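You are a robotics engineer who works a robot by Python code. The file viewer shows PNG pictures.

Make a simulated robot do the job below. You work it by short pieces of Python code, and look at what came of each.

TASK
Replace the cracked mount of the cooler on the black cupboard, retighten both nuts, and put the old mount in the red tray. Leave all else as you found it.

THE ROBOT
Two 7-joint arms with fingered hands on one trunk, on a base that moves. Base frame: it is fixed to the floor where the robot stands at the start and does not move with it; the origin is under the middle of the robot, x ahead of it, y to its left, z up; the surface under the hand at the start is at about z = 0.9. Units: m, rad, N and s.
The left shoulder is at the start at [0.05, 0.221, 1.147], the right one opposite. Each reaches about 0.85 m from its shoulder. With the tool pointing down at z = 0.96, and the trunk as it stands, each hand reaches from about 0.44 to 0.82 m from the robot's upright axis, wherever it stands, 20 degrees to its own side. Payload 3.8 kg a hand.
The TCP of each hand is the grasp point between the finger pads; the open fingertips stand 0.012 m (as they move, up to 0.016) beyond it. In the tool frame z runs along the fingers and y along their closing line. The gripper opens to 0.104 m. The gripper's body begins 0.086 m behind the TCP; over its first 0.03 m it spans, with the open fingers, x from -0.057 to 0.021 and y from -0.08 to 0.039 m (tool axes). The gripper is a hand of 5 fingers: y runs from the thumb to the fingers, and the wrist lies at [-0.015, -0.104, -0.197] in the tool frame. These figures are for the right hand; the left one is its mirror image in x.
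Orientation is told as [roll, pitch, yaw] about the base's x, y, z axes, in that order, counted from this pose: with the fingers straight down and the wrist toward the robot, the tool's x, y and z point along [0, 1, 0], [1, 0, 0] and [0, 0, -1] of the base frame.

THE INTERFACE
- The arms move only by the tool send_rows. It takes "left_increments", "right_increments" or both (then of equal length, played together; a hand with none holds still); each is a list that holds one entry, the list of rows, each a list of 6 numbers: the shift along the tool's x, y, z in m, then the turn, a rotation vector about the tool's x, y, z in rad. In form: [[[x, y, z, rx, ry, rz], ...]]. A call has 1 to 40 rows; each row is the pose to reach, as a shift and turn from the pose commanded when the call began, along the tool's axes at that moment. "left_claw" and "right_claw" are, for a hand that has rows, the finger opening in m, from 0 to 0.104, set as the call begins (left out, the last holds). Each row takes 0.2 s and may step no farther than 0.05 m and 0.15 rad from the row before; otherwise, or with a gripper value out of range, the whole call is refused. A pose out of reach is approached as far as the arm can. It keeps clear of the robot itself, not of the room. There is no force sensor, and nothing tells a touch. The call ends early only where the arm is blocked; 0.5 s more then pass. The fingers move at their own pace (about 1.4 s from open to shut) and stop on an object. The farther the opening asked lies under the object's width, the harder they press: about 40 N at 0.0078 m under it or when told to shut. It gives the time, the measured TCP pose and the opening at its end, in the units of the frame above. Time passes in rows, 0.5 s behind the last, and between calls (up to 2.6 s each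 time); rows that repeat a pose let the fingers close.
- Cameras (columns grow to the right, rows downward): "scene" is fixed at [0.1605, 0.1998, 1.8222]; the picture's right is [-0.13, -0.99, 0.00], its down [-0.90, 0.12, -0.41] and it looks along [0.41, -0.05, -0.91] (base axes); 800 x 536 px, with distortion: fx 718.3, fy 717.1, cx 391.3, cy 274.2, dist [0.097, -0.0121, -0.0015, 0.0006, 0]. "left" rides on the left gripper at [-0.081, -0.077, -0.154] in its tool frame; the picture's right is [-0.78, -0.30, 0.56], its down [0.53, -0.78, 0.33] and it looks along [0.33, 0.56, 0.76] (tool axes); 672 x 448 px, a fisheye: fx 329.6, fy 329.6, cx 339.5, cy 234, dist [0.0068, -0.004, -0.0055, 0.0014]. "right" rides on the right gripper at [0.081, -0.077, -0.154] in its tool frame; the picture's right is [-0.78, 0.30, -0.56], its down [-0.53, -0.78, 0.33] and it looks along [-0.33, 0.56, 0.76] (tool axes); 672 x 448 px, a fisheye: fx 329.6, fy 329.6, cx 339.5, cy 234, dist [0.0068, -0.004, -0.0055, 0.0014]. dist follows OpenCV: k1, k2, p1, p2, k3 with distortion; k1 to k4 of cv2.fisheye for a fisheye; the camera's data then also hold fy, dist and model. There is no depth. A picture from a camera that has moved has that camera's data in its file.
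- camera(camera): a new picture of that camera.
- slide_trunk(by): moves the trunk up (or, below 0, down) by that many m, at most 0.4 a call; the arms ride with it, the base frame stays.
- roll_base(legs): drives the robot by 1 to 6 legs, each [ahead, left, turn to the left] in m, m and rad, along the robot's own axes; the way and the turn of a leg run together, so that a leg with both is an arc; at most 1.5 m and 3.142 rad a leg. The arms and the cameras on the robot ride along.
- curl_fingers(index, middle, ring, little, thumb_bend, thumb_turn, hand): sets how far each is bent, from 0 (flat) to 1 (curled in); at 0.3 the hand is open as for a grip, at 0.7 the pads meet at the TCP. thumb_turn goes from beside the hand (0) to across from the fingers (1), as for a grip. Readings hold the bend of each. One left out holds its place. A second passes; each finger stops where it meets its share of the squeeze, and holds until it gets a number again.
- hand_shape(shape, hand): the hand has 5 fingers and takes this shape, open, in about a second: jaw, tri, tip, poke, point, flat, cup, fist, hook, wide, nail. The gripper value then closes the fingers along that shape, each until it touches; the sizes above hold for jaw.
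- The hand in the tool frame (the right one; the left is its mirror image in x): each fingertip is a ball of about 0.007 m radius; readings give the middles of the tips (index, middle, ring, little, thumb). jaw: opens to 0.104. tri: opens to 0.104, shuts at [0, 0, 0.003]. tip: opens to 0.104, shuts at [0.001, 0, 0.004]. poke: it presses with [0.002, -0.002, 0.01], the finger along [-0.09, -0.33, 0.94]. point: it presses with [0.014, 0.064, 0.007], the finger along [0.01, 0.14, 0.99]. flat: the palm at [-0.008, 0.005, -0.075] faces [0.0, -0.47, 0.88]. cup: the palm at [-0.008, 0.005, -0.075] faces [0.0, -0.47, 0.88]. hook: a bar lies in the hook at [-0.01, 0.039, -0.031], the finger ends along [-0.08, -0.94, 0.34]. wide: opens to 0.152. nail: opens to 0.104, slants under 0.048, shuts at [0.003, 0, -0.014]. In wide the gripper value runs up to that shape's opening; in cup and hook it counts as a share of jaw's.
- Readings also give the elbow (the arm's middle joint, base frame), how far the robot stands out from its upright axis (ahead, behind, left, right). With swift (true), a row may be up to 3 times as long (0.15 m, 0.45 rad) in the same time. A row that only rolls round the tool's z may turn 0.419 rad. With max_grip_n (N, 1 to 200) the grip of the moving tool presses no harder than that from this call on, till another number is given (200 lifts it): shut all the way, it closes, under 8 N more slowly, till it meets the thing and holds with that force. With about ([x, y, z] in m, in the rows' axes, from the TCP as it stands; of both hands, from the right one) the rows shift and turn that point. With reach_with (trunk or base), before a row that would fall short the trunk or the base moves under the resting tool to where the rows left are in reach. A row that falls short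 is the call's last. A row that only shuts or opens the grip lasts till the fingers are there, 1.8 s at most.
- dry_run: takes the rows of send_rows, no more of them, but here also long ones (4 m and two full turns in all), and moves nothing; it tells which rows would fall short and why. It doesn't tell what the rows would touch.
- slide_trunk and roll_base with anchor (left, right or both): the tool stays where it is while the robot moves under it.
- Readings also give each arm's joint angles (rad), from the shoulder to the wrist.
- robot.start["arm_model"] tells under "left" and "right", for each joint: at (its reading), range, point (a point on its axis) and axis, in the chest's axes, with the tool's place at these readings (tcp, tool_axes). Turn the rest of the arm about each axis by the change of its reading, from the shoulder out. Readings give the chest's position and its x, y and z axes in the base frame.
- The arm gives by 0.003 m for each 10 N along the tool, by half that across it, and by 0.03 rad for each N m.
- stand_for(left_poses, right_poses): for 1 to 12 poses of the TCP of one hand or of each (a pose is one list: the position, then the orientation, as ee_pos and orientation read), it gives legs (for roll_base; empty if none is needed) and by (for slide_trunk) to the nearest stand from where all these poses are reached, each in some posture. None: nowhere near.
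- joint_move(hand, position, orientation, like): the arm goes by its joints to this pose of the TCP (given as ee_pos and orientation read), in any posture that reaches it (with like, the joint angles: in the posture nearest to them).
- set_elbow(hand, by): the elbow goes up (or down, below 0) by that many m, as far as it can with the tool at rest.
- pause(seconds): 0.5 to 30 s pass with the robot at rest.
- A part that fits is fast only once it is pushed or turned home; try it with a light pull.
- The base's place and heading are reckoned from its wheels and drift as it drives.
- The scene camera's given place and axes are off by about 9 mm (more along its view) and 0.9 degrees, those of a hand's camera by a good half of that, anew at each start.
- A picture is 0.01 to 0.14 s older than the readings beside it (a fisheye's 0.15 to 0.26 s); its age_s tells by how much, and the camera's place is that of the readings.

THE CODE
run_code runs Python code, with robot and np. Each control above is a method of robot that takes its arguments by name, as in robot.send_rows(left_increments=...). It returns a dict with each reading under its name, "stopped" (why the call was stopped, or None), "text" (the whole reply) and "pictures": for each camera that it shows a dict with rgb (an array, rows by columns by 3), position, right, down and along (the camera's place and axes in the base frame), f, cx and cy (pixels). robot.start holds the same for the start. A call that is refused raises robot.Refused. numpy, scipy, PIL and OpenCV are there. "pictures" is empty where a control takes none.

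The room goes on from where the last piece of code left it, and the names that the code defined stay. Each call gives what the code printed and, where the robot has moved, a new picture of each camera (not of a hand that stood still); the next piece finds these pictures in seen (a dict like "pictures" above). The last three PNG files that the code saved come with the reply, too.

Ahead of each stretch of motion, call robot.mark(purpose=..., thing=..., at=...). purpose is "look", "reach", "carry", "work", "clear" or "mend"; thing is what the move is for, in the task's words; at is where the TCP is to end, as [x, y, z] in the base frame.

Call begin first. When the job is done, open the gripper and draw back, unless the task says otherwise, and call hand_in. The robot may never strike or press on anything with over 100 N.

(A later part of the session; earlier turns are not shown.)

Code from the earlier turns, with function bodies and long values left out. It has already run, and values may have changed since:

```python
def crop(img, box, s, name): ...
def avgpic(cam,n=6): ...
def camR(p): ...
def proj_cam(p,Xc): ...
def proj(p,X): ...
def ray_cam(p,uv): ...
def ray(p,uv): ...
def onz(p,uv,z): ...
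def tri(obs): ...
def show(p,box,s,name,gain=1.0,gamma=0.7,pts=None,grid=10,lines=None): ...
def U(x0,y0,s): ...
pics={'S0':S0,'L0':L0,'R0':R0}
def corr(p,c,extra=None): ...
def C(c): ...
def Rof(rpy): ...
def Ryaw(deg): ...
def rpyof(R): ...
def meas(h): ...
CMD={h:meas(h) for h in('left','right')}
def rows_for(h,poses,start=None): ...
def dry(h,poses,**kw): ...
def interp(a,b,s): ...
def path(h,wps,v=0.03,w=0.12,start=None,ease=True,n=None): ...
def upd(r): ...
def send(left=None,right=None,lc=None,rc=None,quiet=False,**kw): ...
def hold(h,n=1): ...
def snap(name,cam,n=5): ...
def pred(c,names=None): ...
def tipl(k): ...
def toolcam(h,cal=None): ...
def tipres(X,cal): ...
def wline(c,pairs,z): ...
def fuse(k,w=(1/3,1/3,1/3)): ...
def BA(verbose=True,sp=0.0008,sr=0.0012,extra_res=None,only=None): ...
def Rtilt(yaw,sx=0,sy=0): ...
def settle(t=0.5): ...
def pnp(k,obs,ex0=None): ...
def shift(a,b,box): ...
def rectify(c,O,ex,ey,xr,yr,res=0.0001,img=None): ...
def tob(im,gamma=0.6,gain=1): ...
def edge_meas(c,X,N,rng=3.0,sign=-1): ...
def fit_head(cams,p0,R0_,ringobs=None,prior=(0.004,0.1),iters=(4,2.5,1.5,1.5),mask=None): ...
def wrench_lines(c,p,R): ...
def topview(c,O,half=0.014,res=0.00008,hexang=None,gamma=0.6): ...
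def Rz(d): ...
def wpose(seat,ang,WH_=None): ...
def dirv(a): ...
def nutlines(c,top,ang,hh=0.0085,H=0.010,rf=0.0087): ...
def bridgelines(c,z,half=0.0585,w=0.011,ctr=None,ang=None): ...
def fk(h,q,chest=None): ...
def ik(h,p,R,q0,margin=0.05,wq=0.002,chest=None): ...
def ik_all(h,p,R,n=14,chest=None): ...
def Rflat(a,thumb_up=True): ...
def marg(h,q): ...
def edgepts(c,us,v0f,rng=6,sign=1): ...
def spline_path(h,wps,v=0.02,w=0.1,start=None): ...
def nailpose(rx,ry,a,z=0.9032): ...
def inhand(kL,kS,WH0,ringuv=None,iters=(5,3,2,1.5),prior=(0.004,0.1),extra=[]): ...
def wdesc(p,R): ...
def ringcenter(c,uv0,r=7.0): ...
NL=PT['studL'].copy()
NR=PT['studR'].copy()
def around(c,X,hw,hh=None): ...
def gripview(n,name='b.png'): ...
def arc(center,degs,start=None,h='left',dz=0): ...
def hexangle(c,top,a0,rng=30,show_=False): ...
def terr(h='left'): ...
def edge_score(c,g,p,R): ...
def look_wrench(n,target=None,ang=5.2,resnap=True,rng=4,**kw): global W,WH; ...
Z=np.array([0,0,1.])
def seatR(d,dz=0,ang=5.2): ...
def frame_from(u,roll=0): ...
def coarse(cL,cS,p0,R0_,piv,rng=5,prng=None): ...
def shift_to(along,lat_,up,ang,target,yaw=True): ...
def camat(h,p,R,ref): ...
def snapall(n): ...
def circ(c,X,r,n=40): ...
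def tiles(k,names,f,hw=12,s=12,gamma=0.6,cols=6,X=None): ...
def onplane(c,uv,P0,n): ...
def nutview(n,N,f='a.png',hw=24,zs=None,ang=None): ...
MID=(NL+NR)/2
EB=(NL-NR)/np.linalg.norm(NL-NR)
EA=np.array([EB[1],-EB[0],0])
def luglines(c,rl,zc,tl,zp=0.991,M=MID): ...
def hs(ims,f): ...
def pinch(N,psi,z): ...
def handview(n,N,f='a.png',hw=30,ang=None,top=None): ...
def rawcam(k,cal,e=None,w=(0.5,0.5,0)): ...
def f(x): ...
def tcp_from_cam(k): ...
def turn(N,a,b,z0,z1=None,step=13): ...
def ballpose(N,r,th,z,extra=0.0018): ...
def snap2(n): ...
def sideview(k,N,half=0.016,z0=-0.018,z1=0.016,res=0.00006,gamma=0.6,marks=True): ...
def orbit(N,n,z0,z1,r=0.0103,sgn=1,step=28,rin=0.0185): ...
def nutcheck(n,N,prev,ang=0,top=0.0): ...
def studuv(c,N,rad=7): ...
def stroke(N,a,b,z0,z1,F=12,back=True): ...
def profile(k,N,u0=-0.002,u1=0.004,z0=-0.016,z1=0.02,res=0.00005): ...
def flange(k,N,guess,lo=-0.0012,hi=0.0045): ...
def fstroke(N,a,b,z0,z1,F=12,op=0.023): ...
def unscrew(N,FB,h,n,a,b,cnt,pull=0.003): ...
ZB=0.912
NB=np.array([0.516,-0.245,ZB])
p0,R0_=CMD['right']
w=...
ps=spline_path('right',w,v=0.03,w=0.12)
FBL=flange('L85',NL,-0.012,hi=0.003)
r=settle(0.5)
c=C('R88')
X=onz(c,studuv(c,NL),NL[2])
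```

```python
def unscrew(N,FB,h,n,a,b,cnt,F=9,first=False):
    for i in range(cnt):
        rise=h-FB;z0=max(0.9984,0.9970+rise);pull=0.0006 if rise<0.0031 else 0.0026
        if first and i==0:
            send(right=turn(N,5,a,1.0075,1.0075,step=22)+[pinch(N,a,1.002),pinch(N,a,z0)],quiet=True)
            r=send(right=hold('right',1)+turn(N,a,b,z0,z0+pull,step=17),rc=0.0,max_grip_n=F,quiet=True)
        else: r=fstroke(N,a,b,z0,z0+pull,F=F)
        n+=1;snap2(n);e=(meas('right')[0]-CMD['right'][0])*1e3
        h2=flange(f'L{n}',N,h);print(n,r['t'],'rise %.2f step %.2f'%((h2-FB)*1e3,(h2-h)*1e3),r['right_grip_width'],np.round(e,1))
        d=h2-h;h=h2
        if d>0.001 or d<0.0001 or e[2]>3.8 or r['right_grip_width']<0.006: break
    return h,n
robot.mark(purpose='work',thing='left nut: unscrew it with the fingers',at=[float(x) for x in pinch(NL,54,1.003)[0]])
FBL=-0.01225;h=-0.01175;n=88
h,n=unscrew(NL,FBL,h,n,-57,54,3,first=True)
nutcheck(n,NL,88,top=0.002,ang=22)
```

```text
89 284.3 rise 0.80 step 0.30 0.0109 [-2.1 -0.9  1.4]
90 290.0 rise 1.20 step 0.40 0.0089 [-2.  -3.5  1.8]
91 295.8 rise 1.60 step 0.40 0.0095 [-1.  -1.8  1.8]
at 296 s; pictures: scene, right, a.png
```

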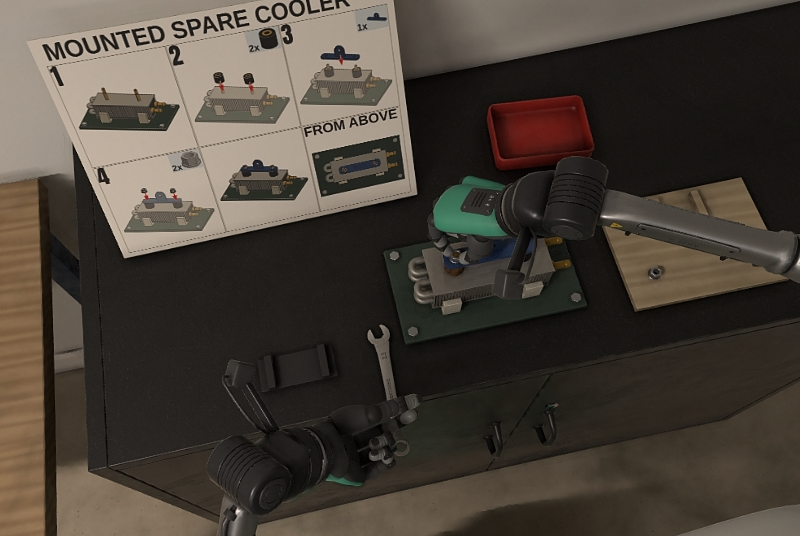

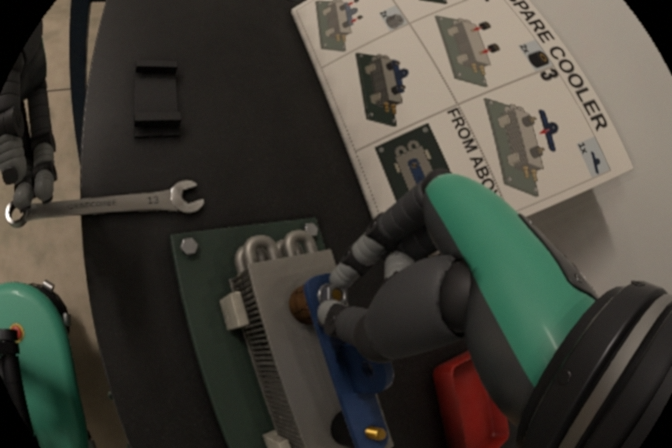

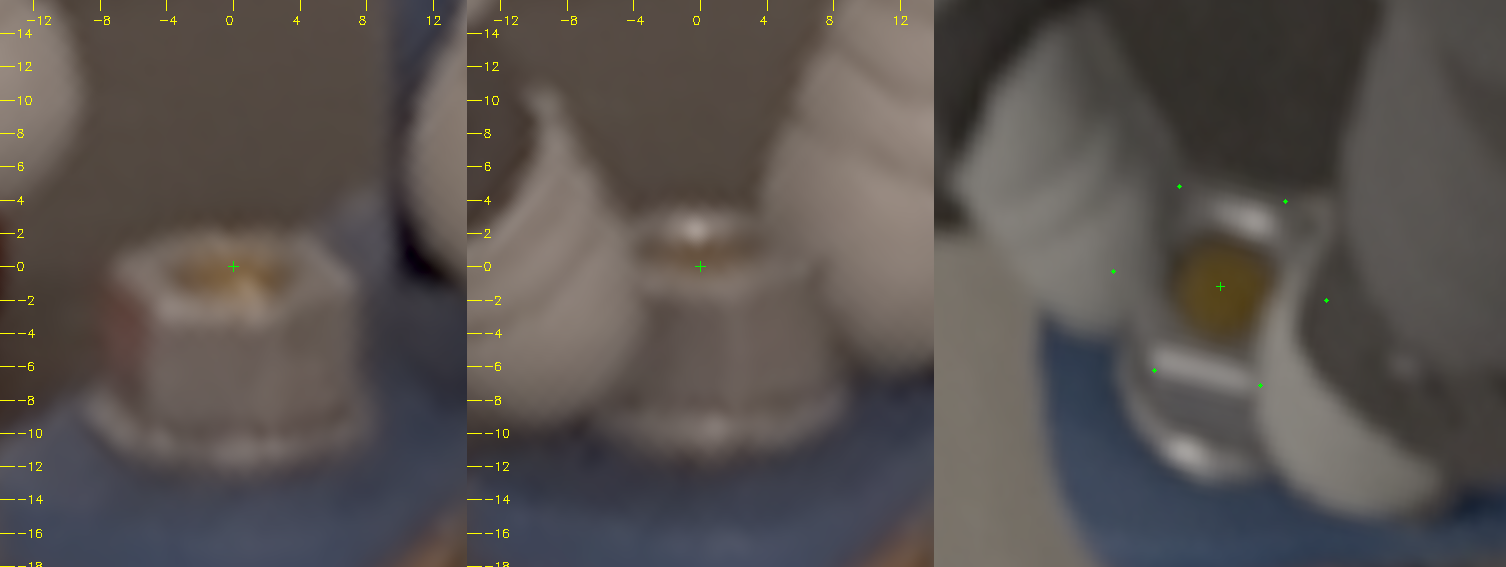

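```python
n0=n;h,n=unscrew(NL,FBL,h,n,-57,54,8)
nutcheck(n,NL,n0,top=0.005,ang=22)
```

```text
92 301.7 rise 1.85 step 0.25 0.0095 [-0.7 -1.1  1. ]
93 307.7 rise 2.45 step 0.60 0.0093 [-2.4 -0.2  1.5]
94 313.6 rise 2.65 step 0.20 0.0125 [-1.3 -3.1  1.9]
95 319.3 rise 2.90 step 0.25 0.0093 [-1.2 -2.8  1.5]
96 325.3 rise 3.35 step 0.45 0.0082 [-0.4 -1.8  1.8]
97 331.3 rise 4.10 step 0.75 0.0103 [-0.7 -0.9  0.5]
98 337.5 rise 4.50 step 0.40 0.0096 [-0.5 -2.8  0.4]
99 343.5 rise 5.85 step 1.35 0.0117 [-1.2 -1.9  1.5]
at 343 s; pictures: scene, right, a.png
```

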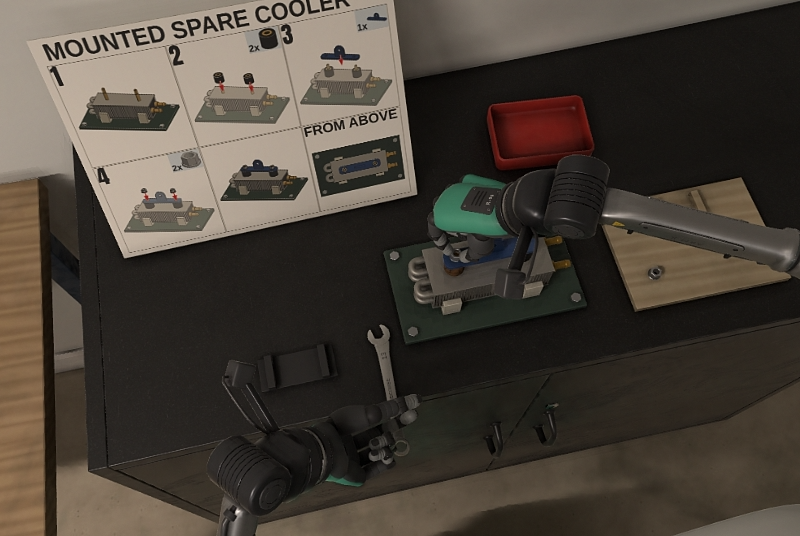

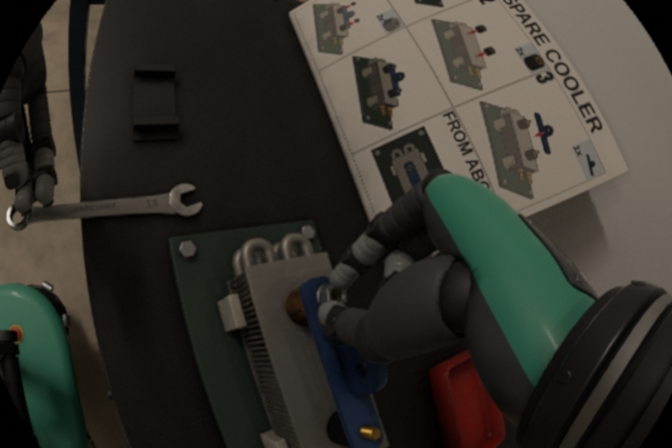

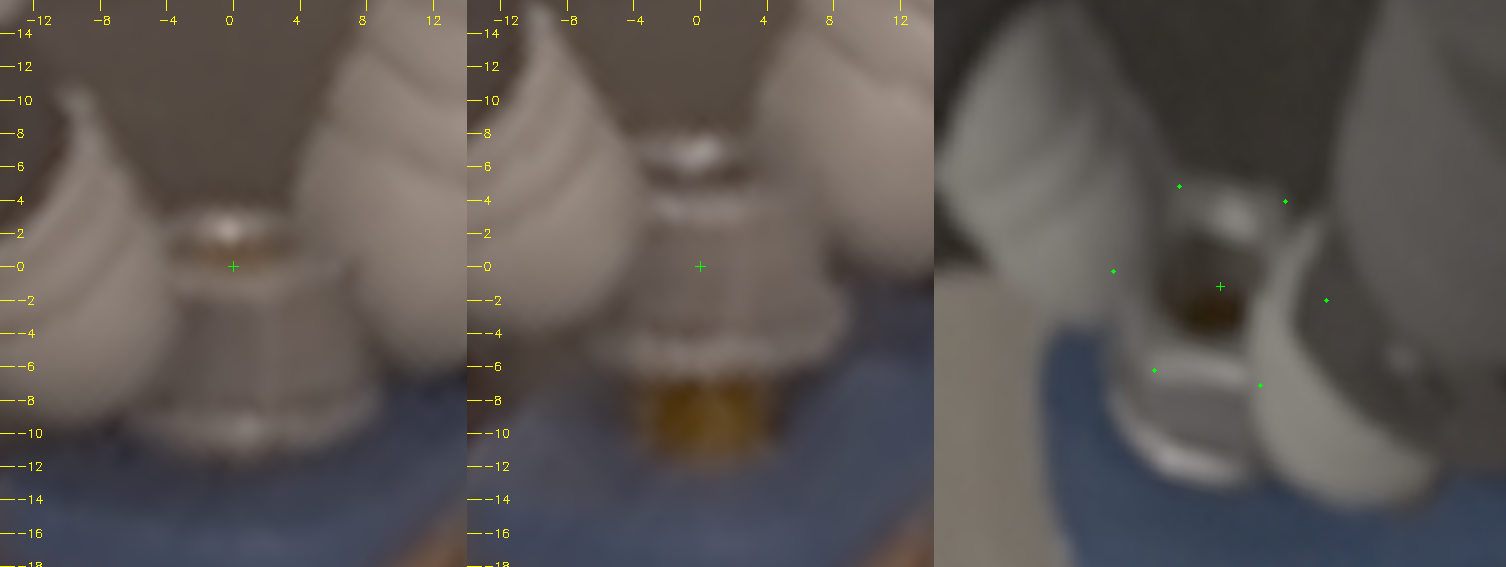

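```python
p0,R0_=CMD['right']
robot.mark(purpose='carry',thing='left nut to the board',at=[float(x) for x in pinch(NB,5,ZB+0.007)[0]])
r=send(right=[(p0+d*Z,R0_) for d in(0.001,0.003,0.005)]);print(r['right_grip_width'])
snap2(100);nutcheck(100,NL,99,top=0.01,ang=22)
```

```text
t=344.5 right cmd [0.5341 0.079  1.0127] [ 0.  0. 54.] err mm [-1.4 -2.3  1.2] deg [-0.08 -0.01 -0.2 ] grip 0.0105
0.0105
at 345 s; pictures: scene, right, a.png
```

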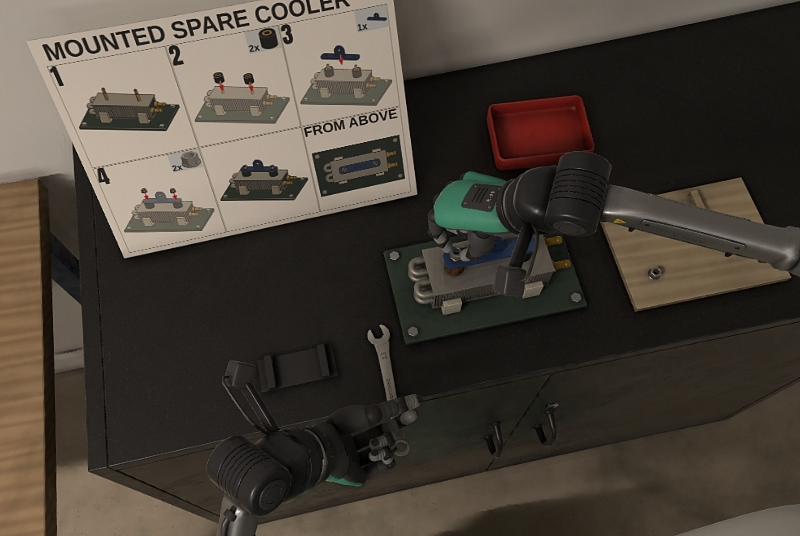

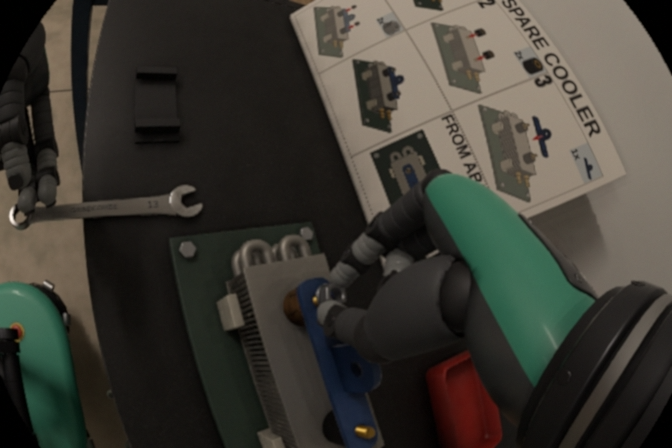

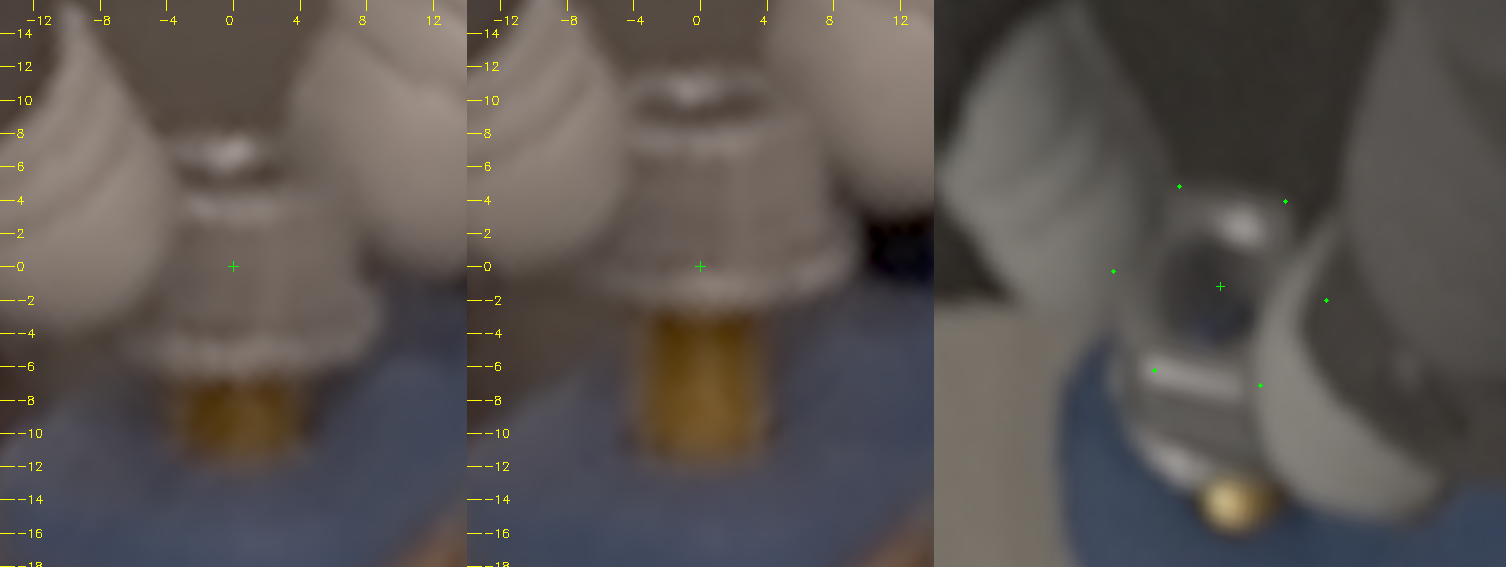

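```python
p0,R0_=CMD['right']
w=[(p0+0.015*Z,R0_),(p0+0.042*Z+[-0.004,-0.018,0],Ryaw(48)),(np.array([0.518,-0.10,1.035]),Ryaw(24)),(np.array([0.516,-0.215,0.975]),Ryaw(8)),pinch(NB,5,ZB+0.028),pinch(NB,5,ZB+0.013)]
ps=spline_path('right',w,v=0.03,w=0.12)+[pinch(NB,5,ZB+d) for d in(0.0095,0.0076)];print(len(ps))
r=send(right=ps);print(r['right_grip_width'])
snap2(101);handview(101,NB+0.009*Z)
```

```text
18
t=348.5 right cmd [ 0.5171 -0.2436  0.9232] [0. 0. 5.] err mm [-0.8 -2.2  2.5] deg [-0.19  0.21  0.16] grip 0.0096
0.0096
at 348 s; pictures: scene, right, a.png
```

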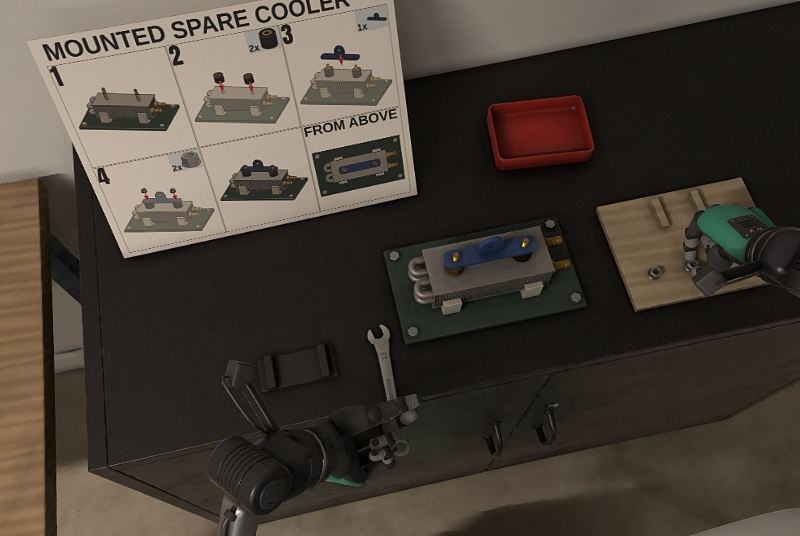

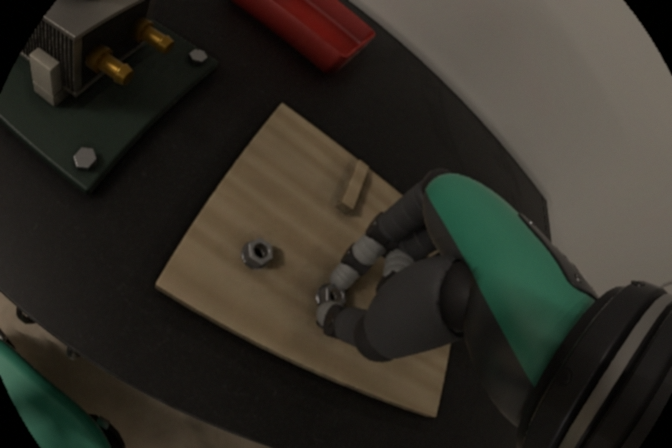

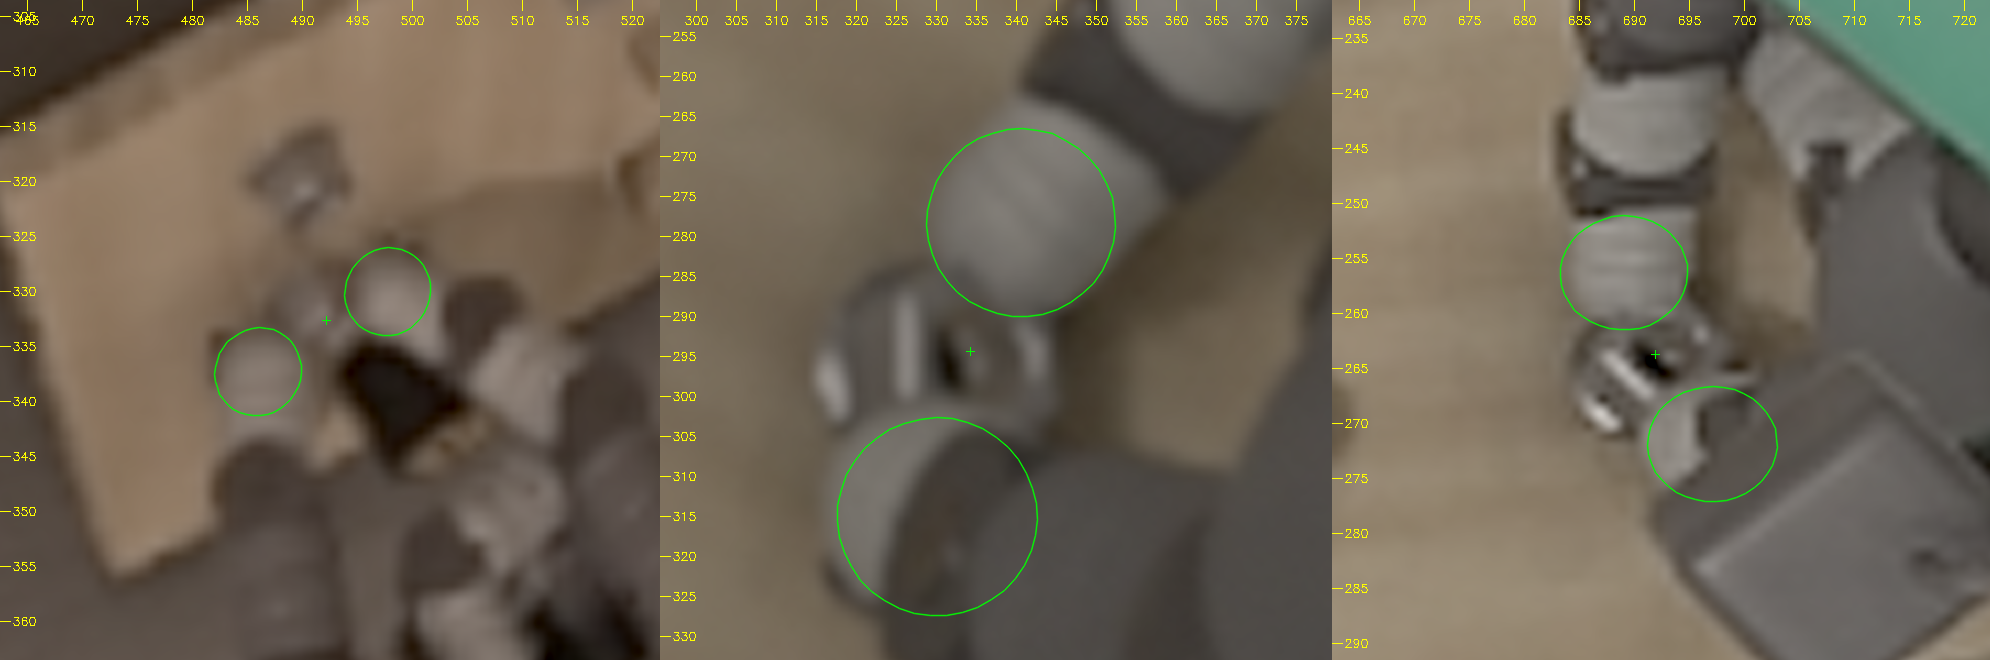

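```python
robot.mark(purpose='clear',thing='left nut',at=[float(x) for x in pinch(NB,5,ZB+0.07)[0]])
r=send(right=hold('right',1)+[pinch(NB,5,ZB+d) for d in(0.010,0.02)]+path('right',[pinch(NB+[0,0.03,0],5,ZB+0.085)],v=0.025,start=pinch(NB,5,ZB+0.02)),rc=0.024)
r=robot.hand_shape(shape='tri',hand='right');upd(r);print(r['right_fingertips'])
snap2(102)
def ring3(c,O,a,b,r,n=30):
    t=np.linspace(0,2*np.pi,n);return proj(c,O+r*(np.outer(np.cos(t),a)+np.outer(np.sin(t),b)))
def platelines(c,M,z,hw=0.012,hl=0.059,rc=0.008,ea=None,eb=None):
    ea=EA if ea is None else ea;eb=EB if eb is None else eb;P=[]
    for sa,sb,a0 in((1,1,0),(-1,1,90),(-1,-1,180),(1,-1,270)):
        for t in np.radians(a0+np.linspace(0,90,6)):
            P.append(np.r_[M[:2],z]+(sa*(hw-rc)+rc*np.cos(t))*ea+(sb*(hl-rc)+rc*np.sin(t))*eb)
    return proj(c,np.array(P+P[:1]))
ims=[]
for k,X,hw,s in(('L63',np.r_[(MID*0.6+NR*0.4)[:2],0.995],80,5),('L41',np.r_[(MID*0.6+NL*0.4)[:2],0.995],80,5)):
    c=C(k);O=np.r_[MID[:2],1.010]-0.0035*EA
    L=luglines(c,0.015,1.010,0.007)[:1]+[ring3(c,O,EB,Z,0.005),platelines(c,MID,0.991),platelines(c,MID,0.987)]
    for N in(NL,NR): L+=[ring3(c,np.r_[N[:2],0.9632],EA,EB,0.012)]
    ims.append(show(c,around(c,X,hw),s,None,gamma=0.55,lines=L))
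hs(ims,'a.png')
c=C('S102');show(c,(425,215,560,290),12,'b.png',gamma=0.6,lines=[platelines(c,MID,0.991)],pts=proj(c,np.array([NL,NR])))
```

```text
t=351.3 right cmd [ 0.5171 -0.2136  1.0006] [0. 0. 5.] err mm [-1.9 -1.4  1.8] deg [-0.19  0.21  0.16] grip 0.0233
[[0.0087, 0.0575, 0.0026], [-0.0092, 0.0537, 0.0035], [-0.0247, -0.0076, -0.055], [-0.0371, -0.0086, -0.0624], [-0.0005, -0.0579, 0.0016]]
at 352 s; pictures: scene, right, a.png, b.png
```

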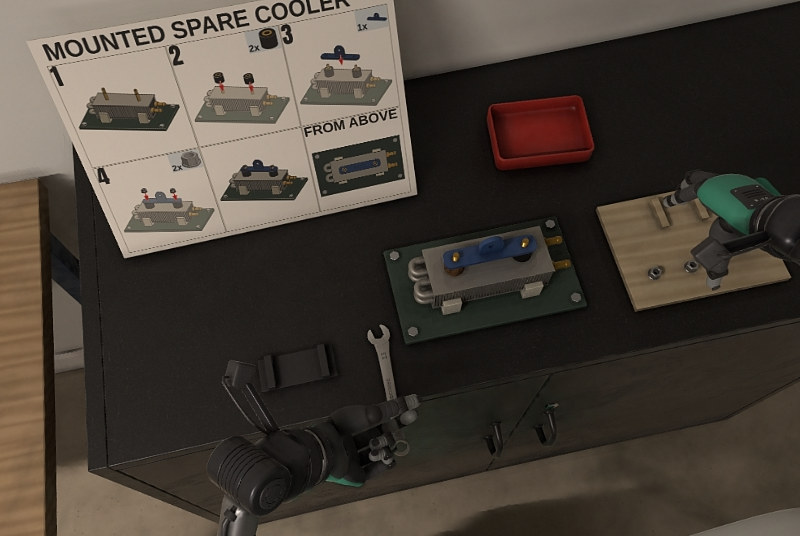

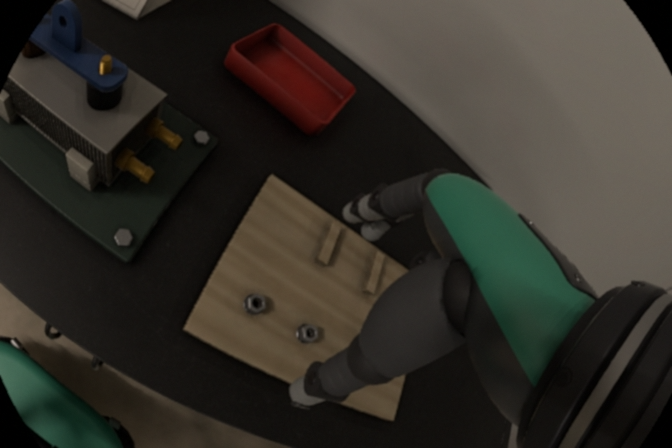

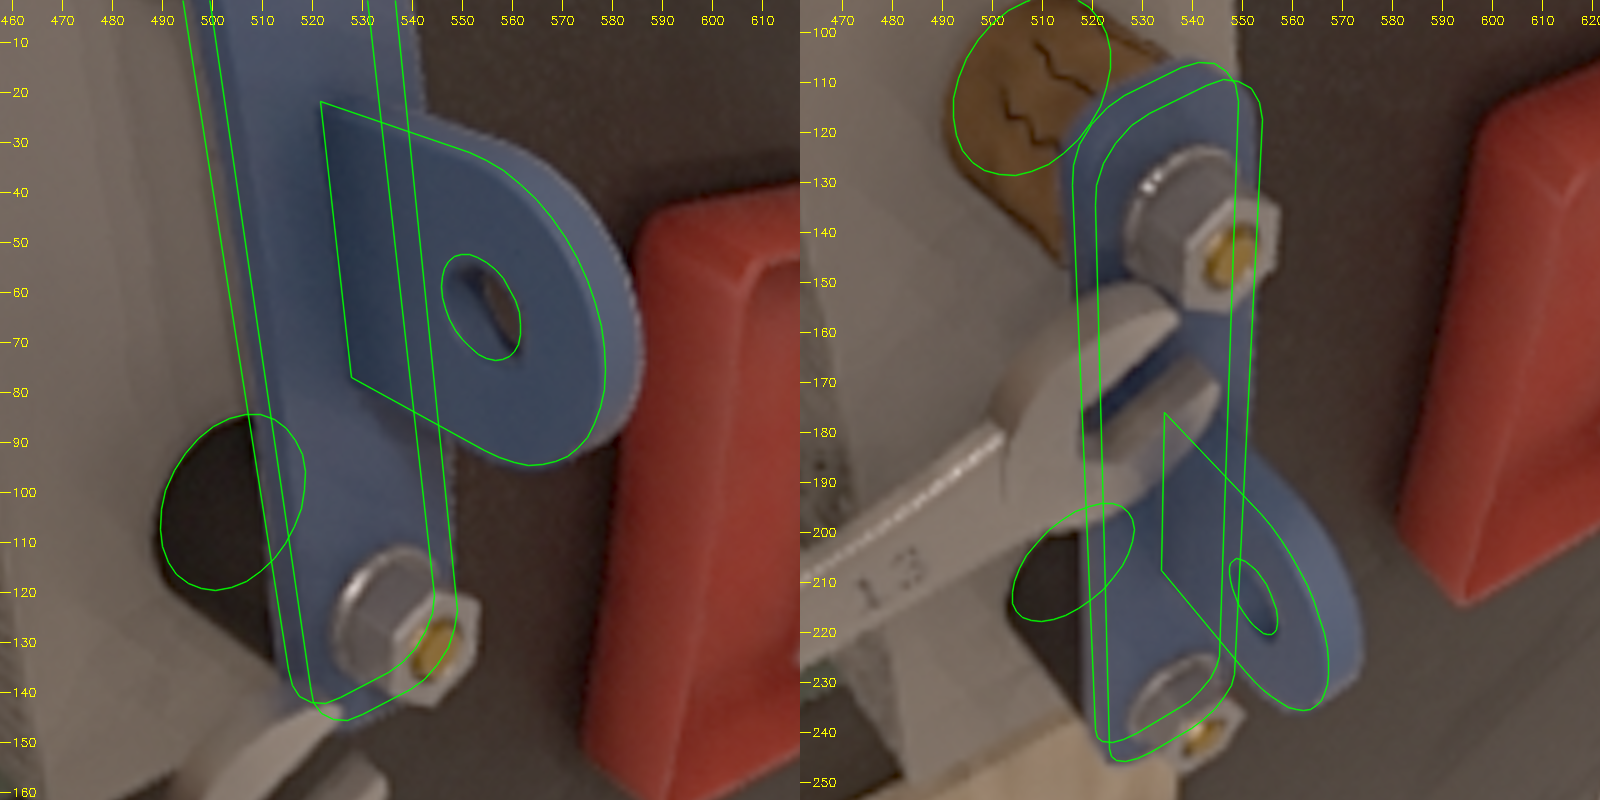

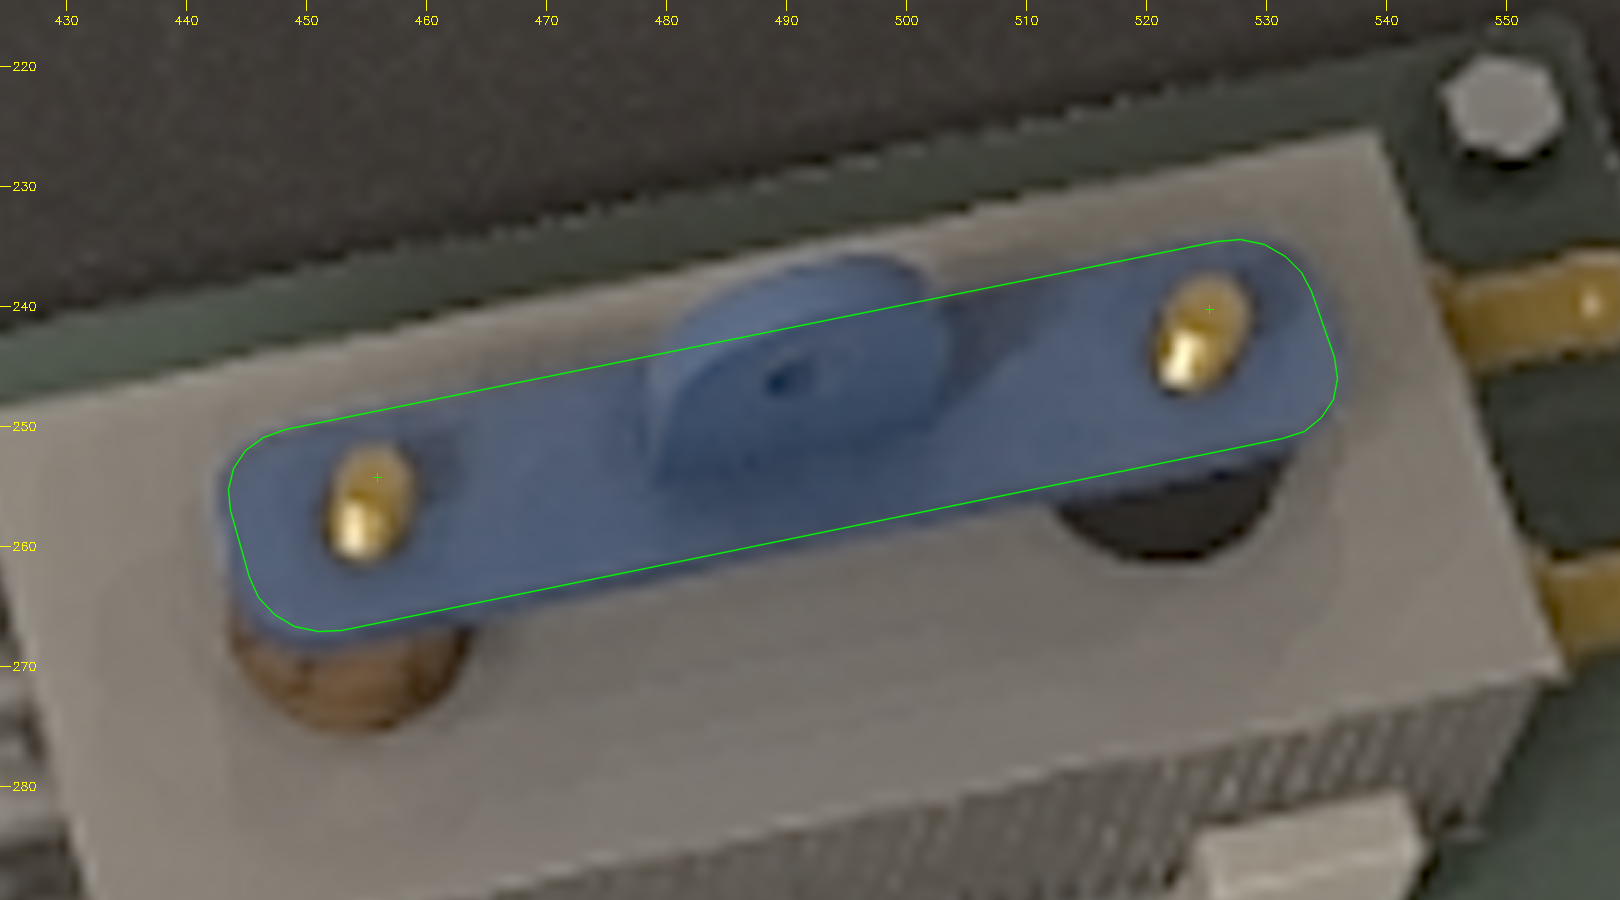

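```python
PSI=5.4;ZH=1.0105
w=[(np.array([0.522,-0.14,1.05]),Ryaw(5.4)),pinch(MID-0.02*EB,PSI,1.062),pinch(MID,PSI,1.04),pinch(MID,PSI,ZH)]
ps=spline_path('right',w,v=0.025,w=0.12);print(len(ps))
robot.mark(purpose='reach',thing='bridge (its lug)',at=[float(x) for x in ps[-1][0]])
r=send(right=ps,rc=0.026);r=settle(0.5);print(r['right_fingertips'])
snap2(103)
def view3(n,X,f='a.png',hw=(40,60,34),lines=None,fing=(0,1,4)):
    pm,Rm=pics[f'R{n}']['meas'];tp=pics[f'R{n}']['tips'];ims=[]
    for k,h in zip((f'L{n}',f'R{n}',f'S{n}'),hw):
        c=C(k);L=[circ(c,pm+Rm@tp[i],0.007) for i in fing]+(lines(c) if lines else [])
        ims.append(show(c,around(c,X,h),330/h,None,gamma=0.6,grid=10,lines=L))
    hs(ims,f)
view3(103,np.r_[MID[:2],1.005],lines=lambda c:luglines(c,0.015,1.0105,0.006))
```

```text
15
t=355.8 right cmd [0.5383 0.0341 1.0141] [0.  0.  5.4] err mm [-0.8 -2.2  2.7] deg [-0.31  0.2  -0.24] grip 0.0278
[[0.0093, 0.0203, 0.0044], [-0.009, 0.0199, 0.0048], [-0.0247, -0.0076, -0.055], [-0.0357, -0.0077, -0.0626], [-0.0001, -0.02, 0.0027]]
at 356 s; pictures: scene, right, a.png
```

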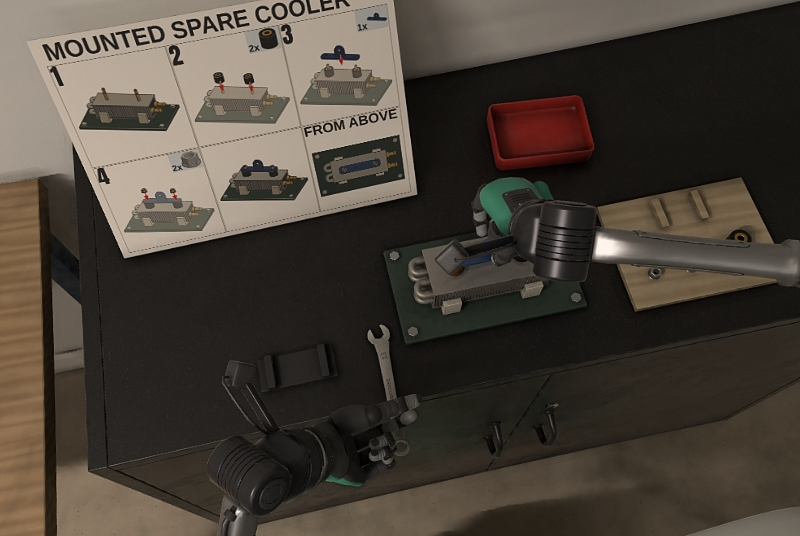

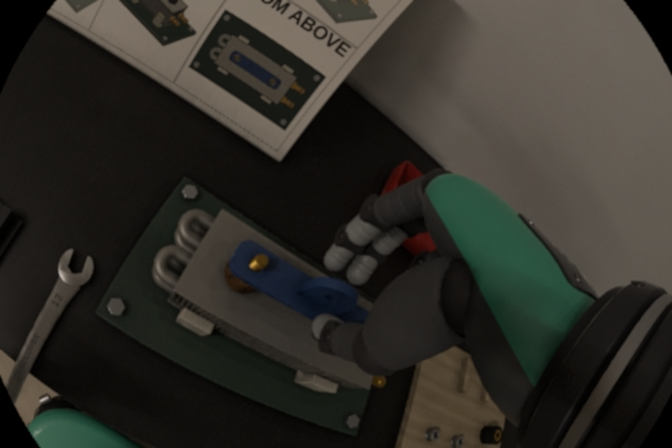

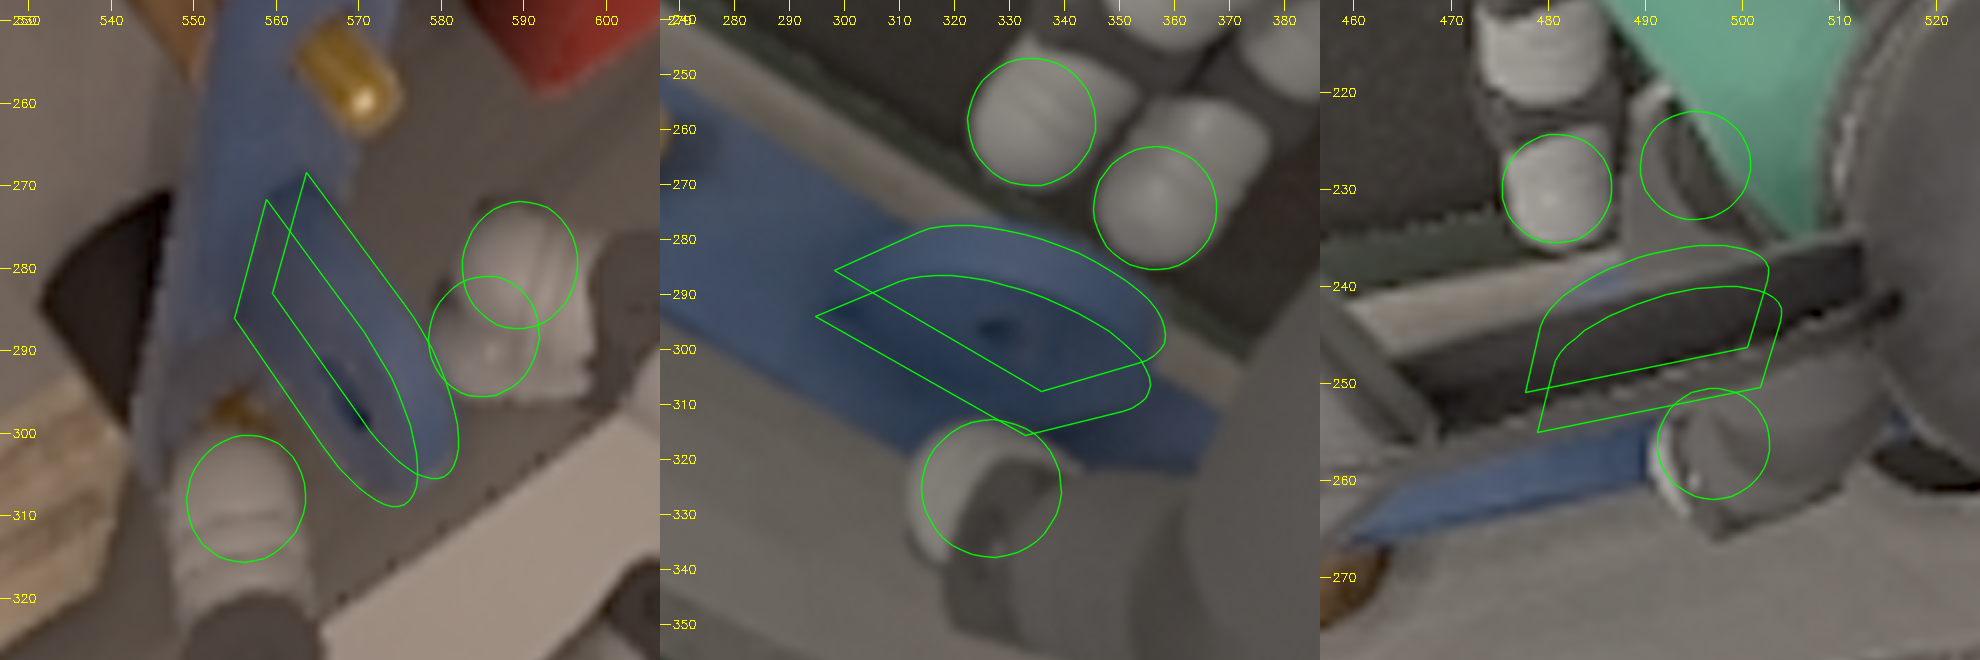

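```python
GB=pinch(MID,PSI,ZH-0.001)
r=send(right=[GB]);r=send(right=hold('right',1),rc=0.0,max_grip_n=10);r=settle(0.5);print(r['right_fingertips'],r['right_grip_width'])
snap2(104)
robot.mark(purpose='carry',thing='bridge off the studs, to the battens',at=[0.598,-0.25,0.95])
r=send(right=[(GB[0]+d*Z,GB[1]) for d in(0.001,0.004,0.008,0.013,0.018,0.022,0.024)]);r=settle(0.5);print(r['right_fingertips'],r['right_grip_width'])
snap2(105)
def bridgeL(c,M,zp,ea=None,eb=None):
    return [platelines(c,M,zp,hl=0.060,ea=ea,eb=eb)]
view3(104,np.r_[MID[:2],0.995],'a.png',hw=(55,110,60),lines=lambda c:bridgeL(c,MID,0.991))
view3(105,np.r_[MID[:2],1.01],'b.png',hw=(55,110,60),lines=lambda c:bridgeL(c,MID,1.015))
```

```text
t=356.7 right cmd [0.5383 0.0341 1.0131] [0.  0.  5.4] err mm [-1.3 -1.6  3.2] deg [-0.19  0.21 -0.24] grip 0.0278
t=358.4 right cmd [0.5383 0.0341 1.0131] [0.  0.  5.4] err mm [-1.2 -1.5  3.1] deg [-0.31  0.2  -0.24] grip 0.0045
[[0.0084, 0.0063, 0.002], [-0.0085, 0.0075, 0.0043], [-0.0252, -0.0073, -0.0609], [-0.0362, -0.0084, -0.067], [0.0004, -0.0098, 0.0021]] 0.0048
t=360.6 right cmd [0.5383 0.0341 1.0371] [0.  0.  5.4] err mm [-0.6 -1.1  1.7] deg [-0.19  0.21 -0.24] grip 0.004
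[[0.0095, 0.0071, 0.0037], [-0.0084, 0.0057, 0.0042], [-0.0252, -0.0052, -0.0648], [-0.0377, -0.0069, -0.0701], [0.0004, -0.0098, 0.0021]] 0.004
at 361 s; pictures: scene, right, a.png, b.png
```

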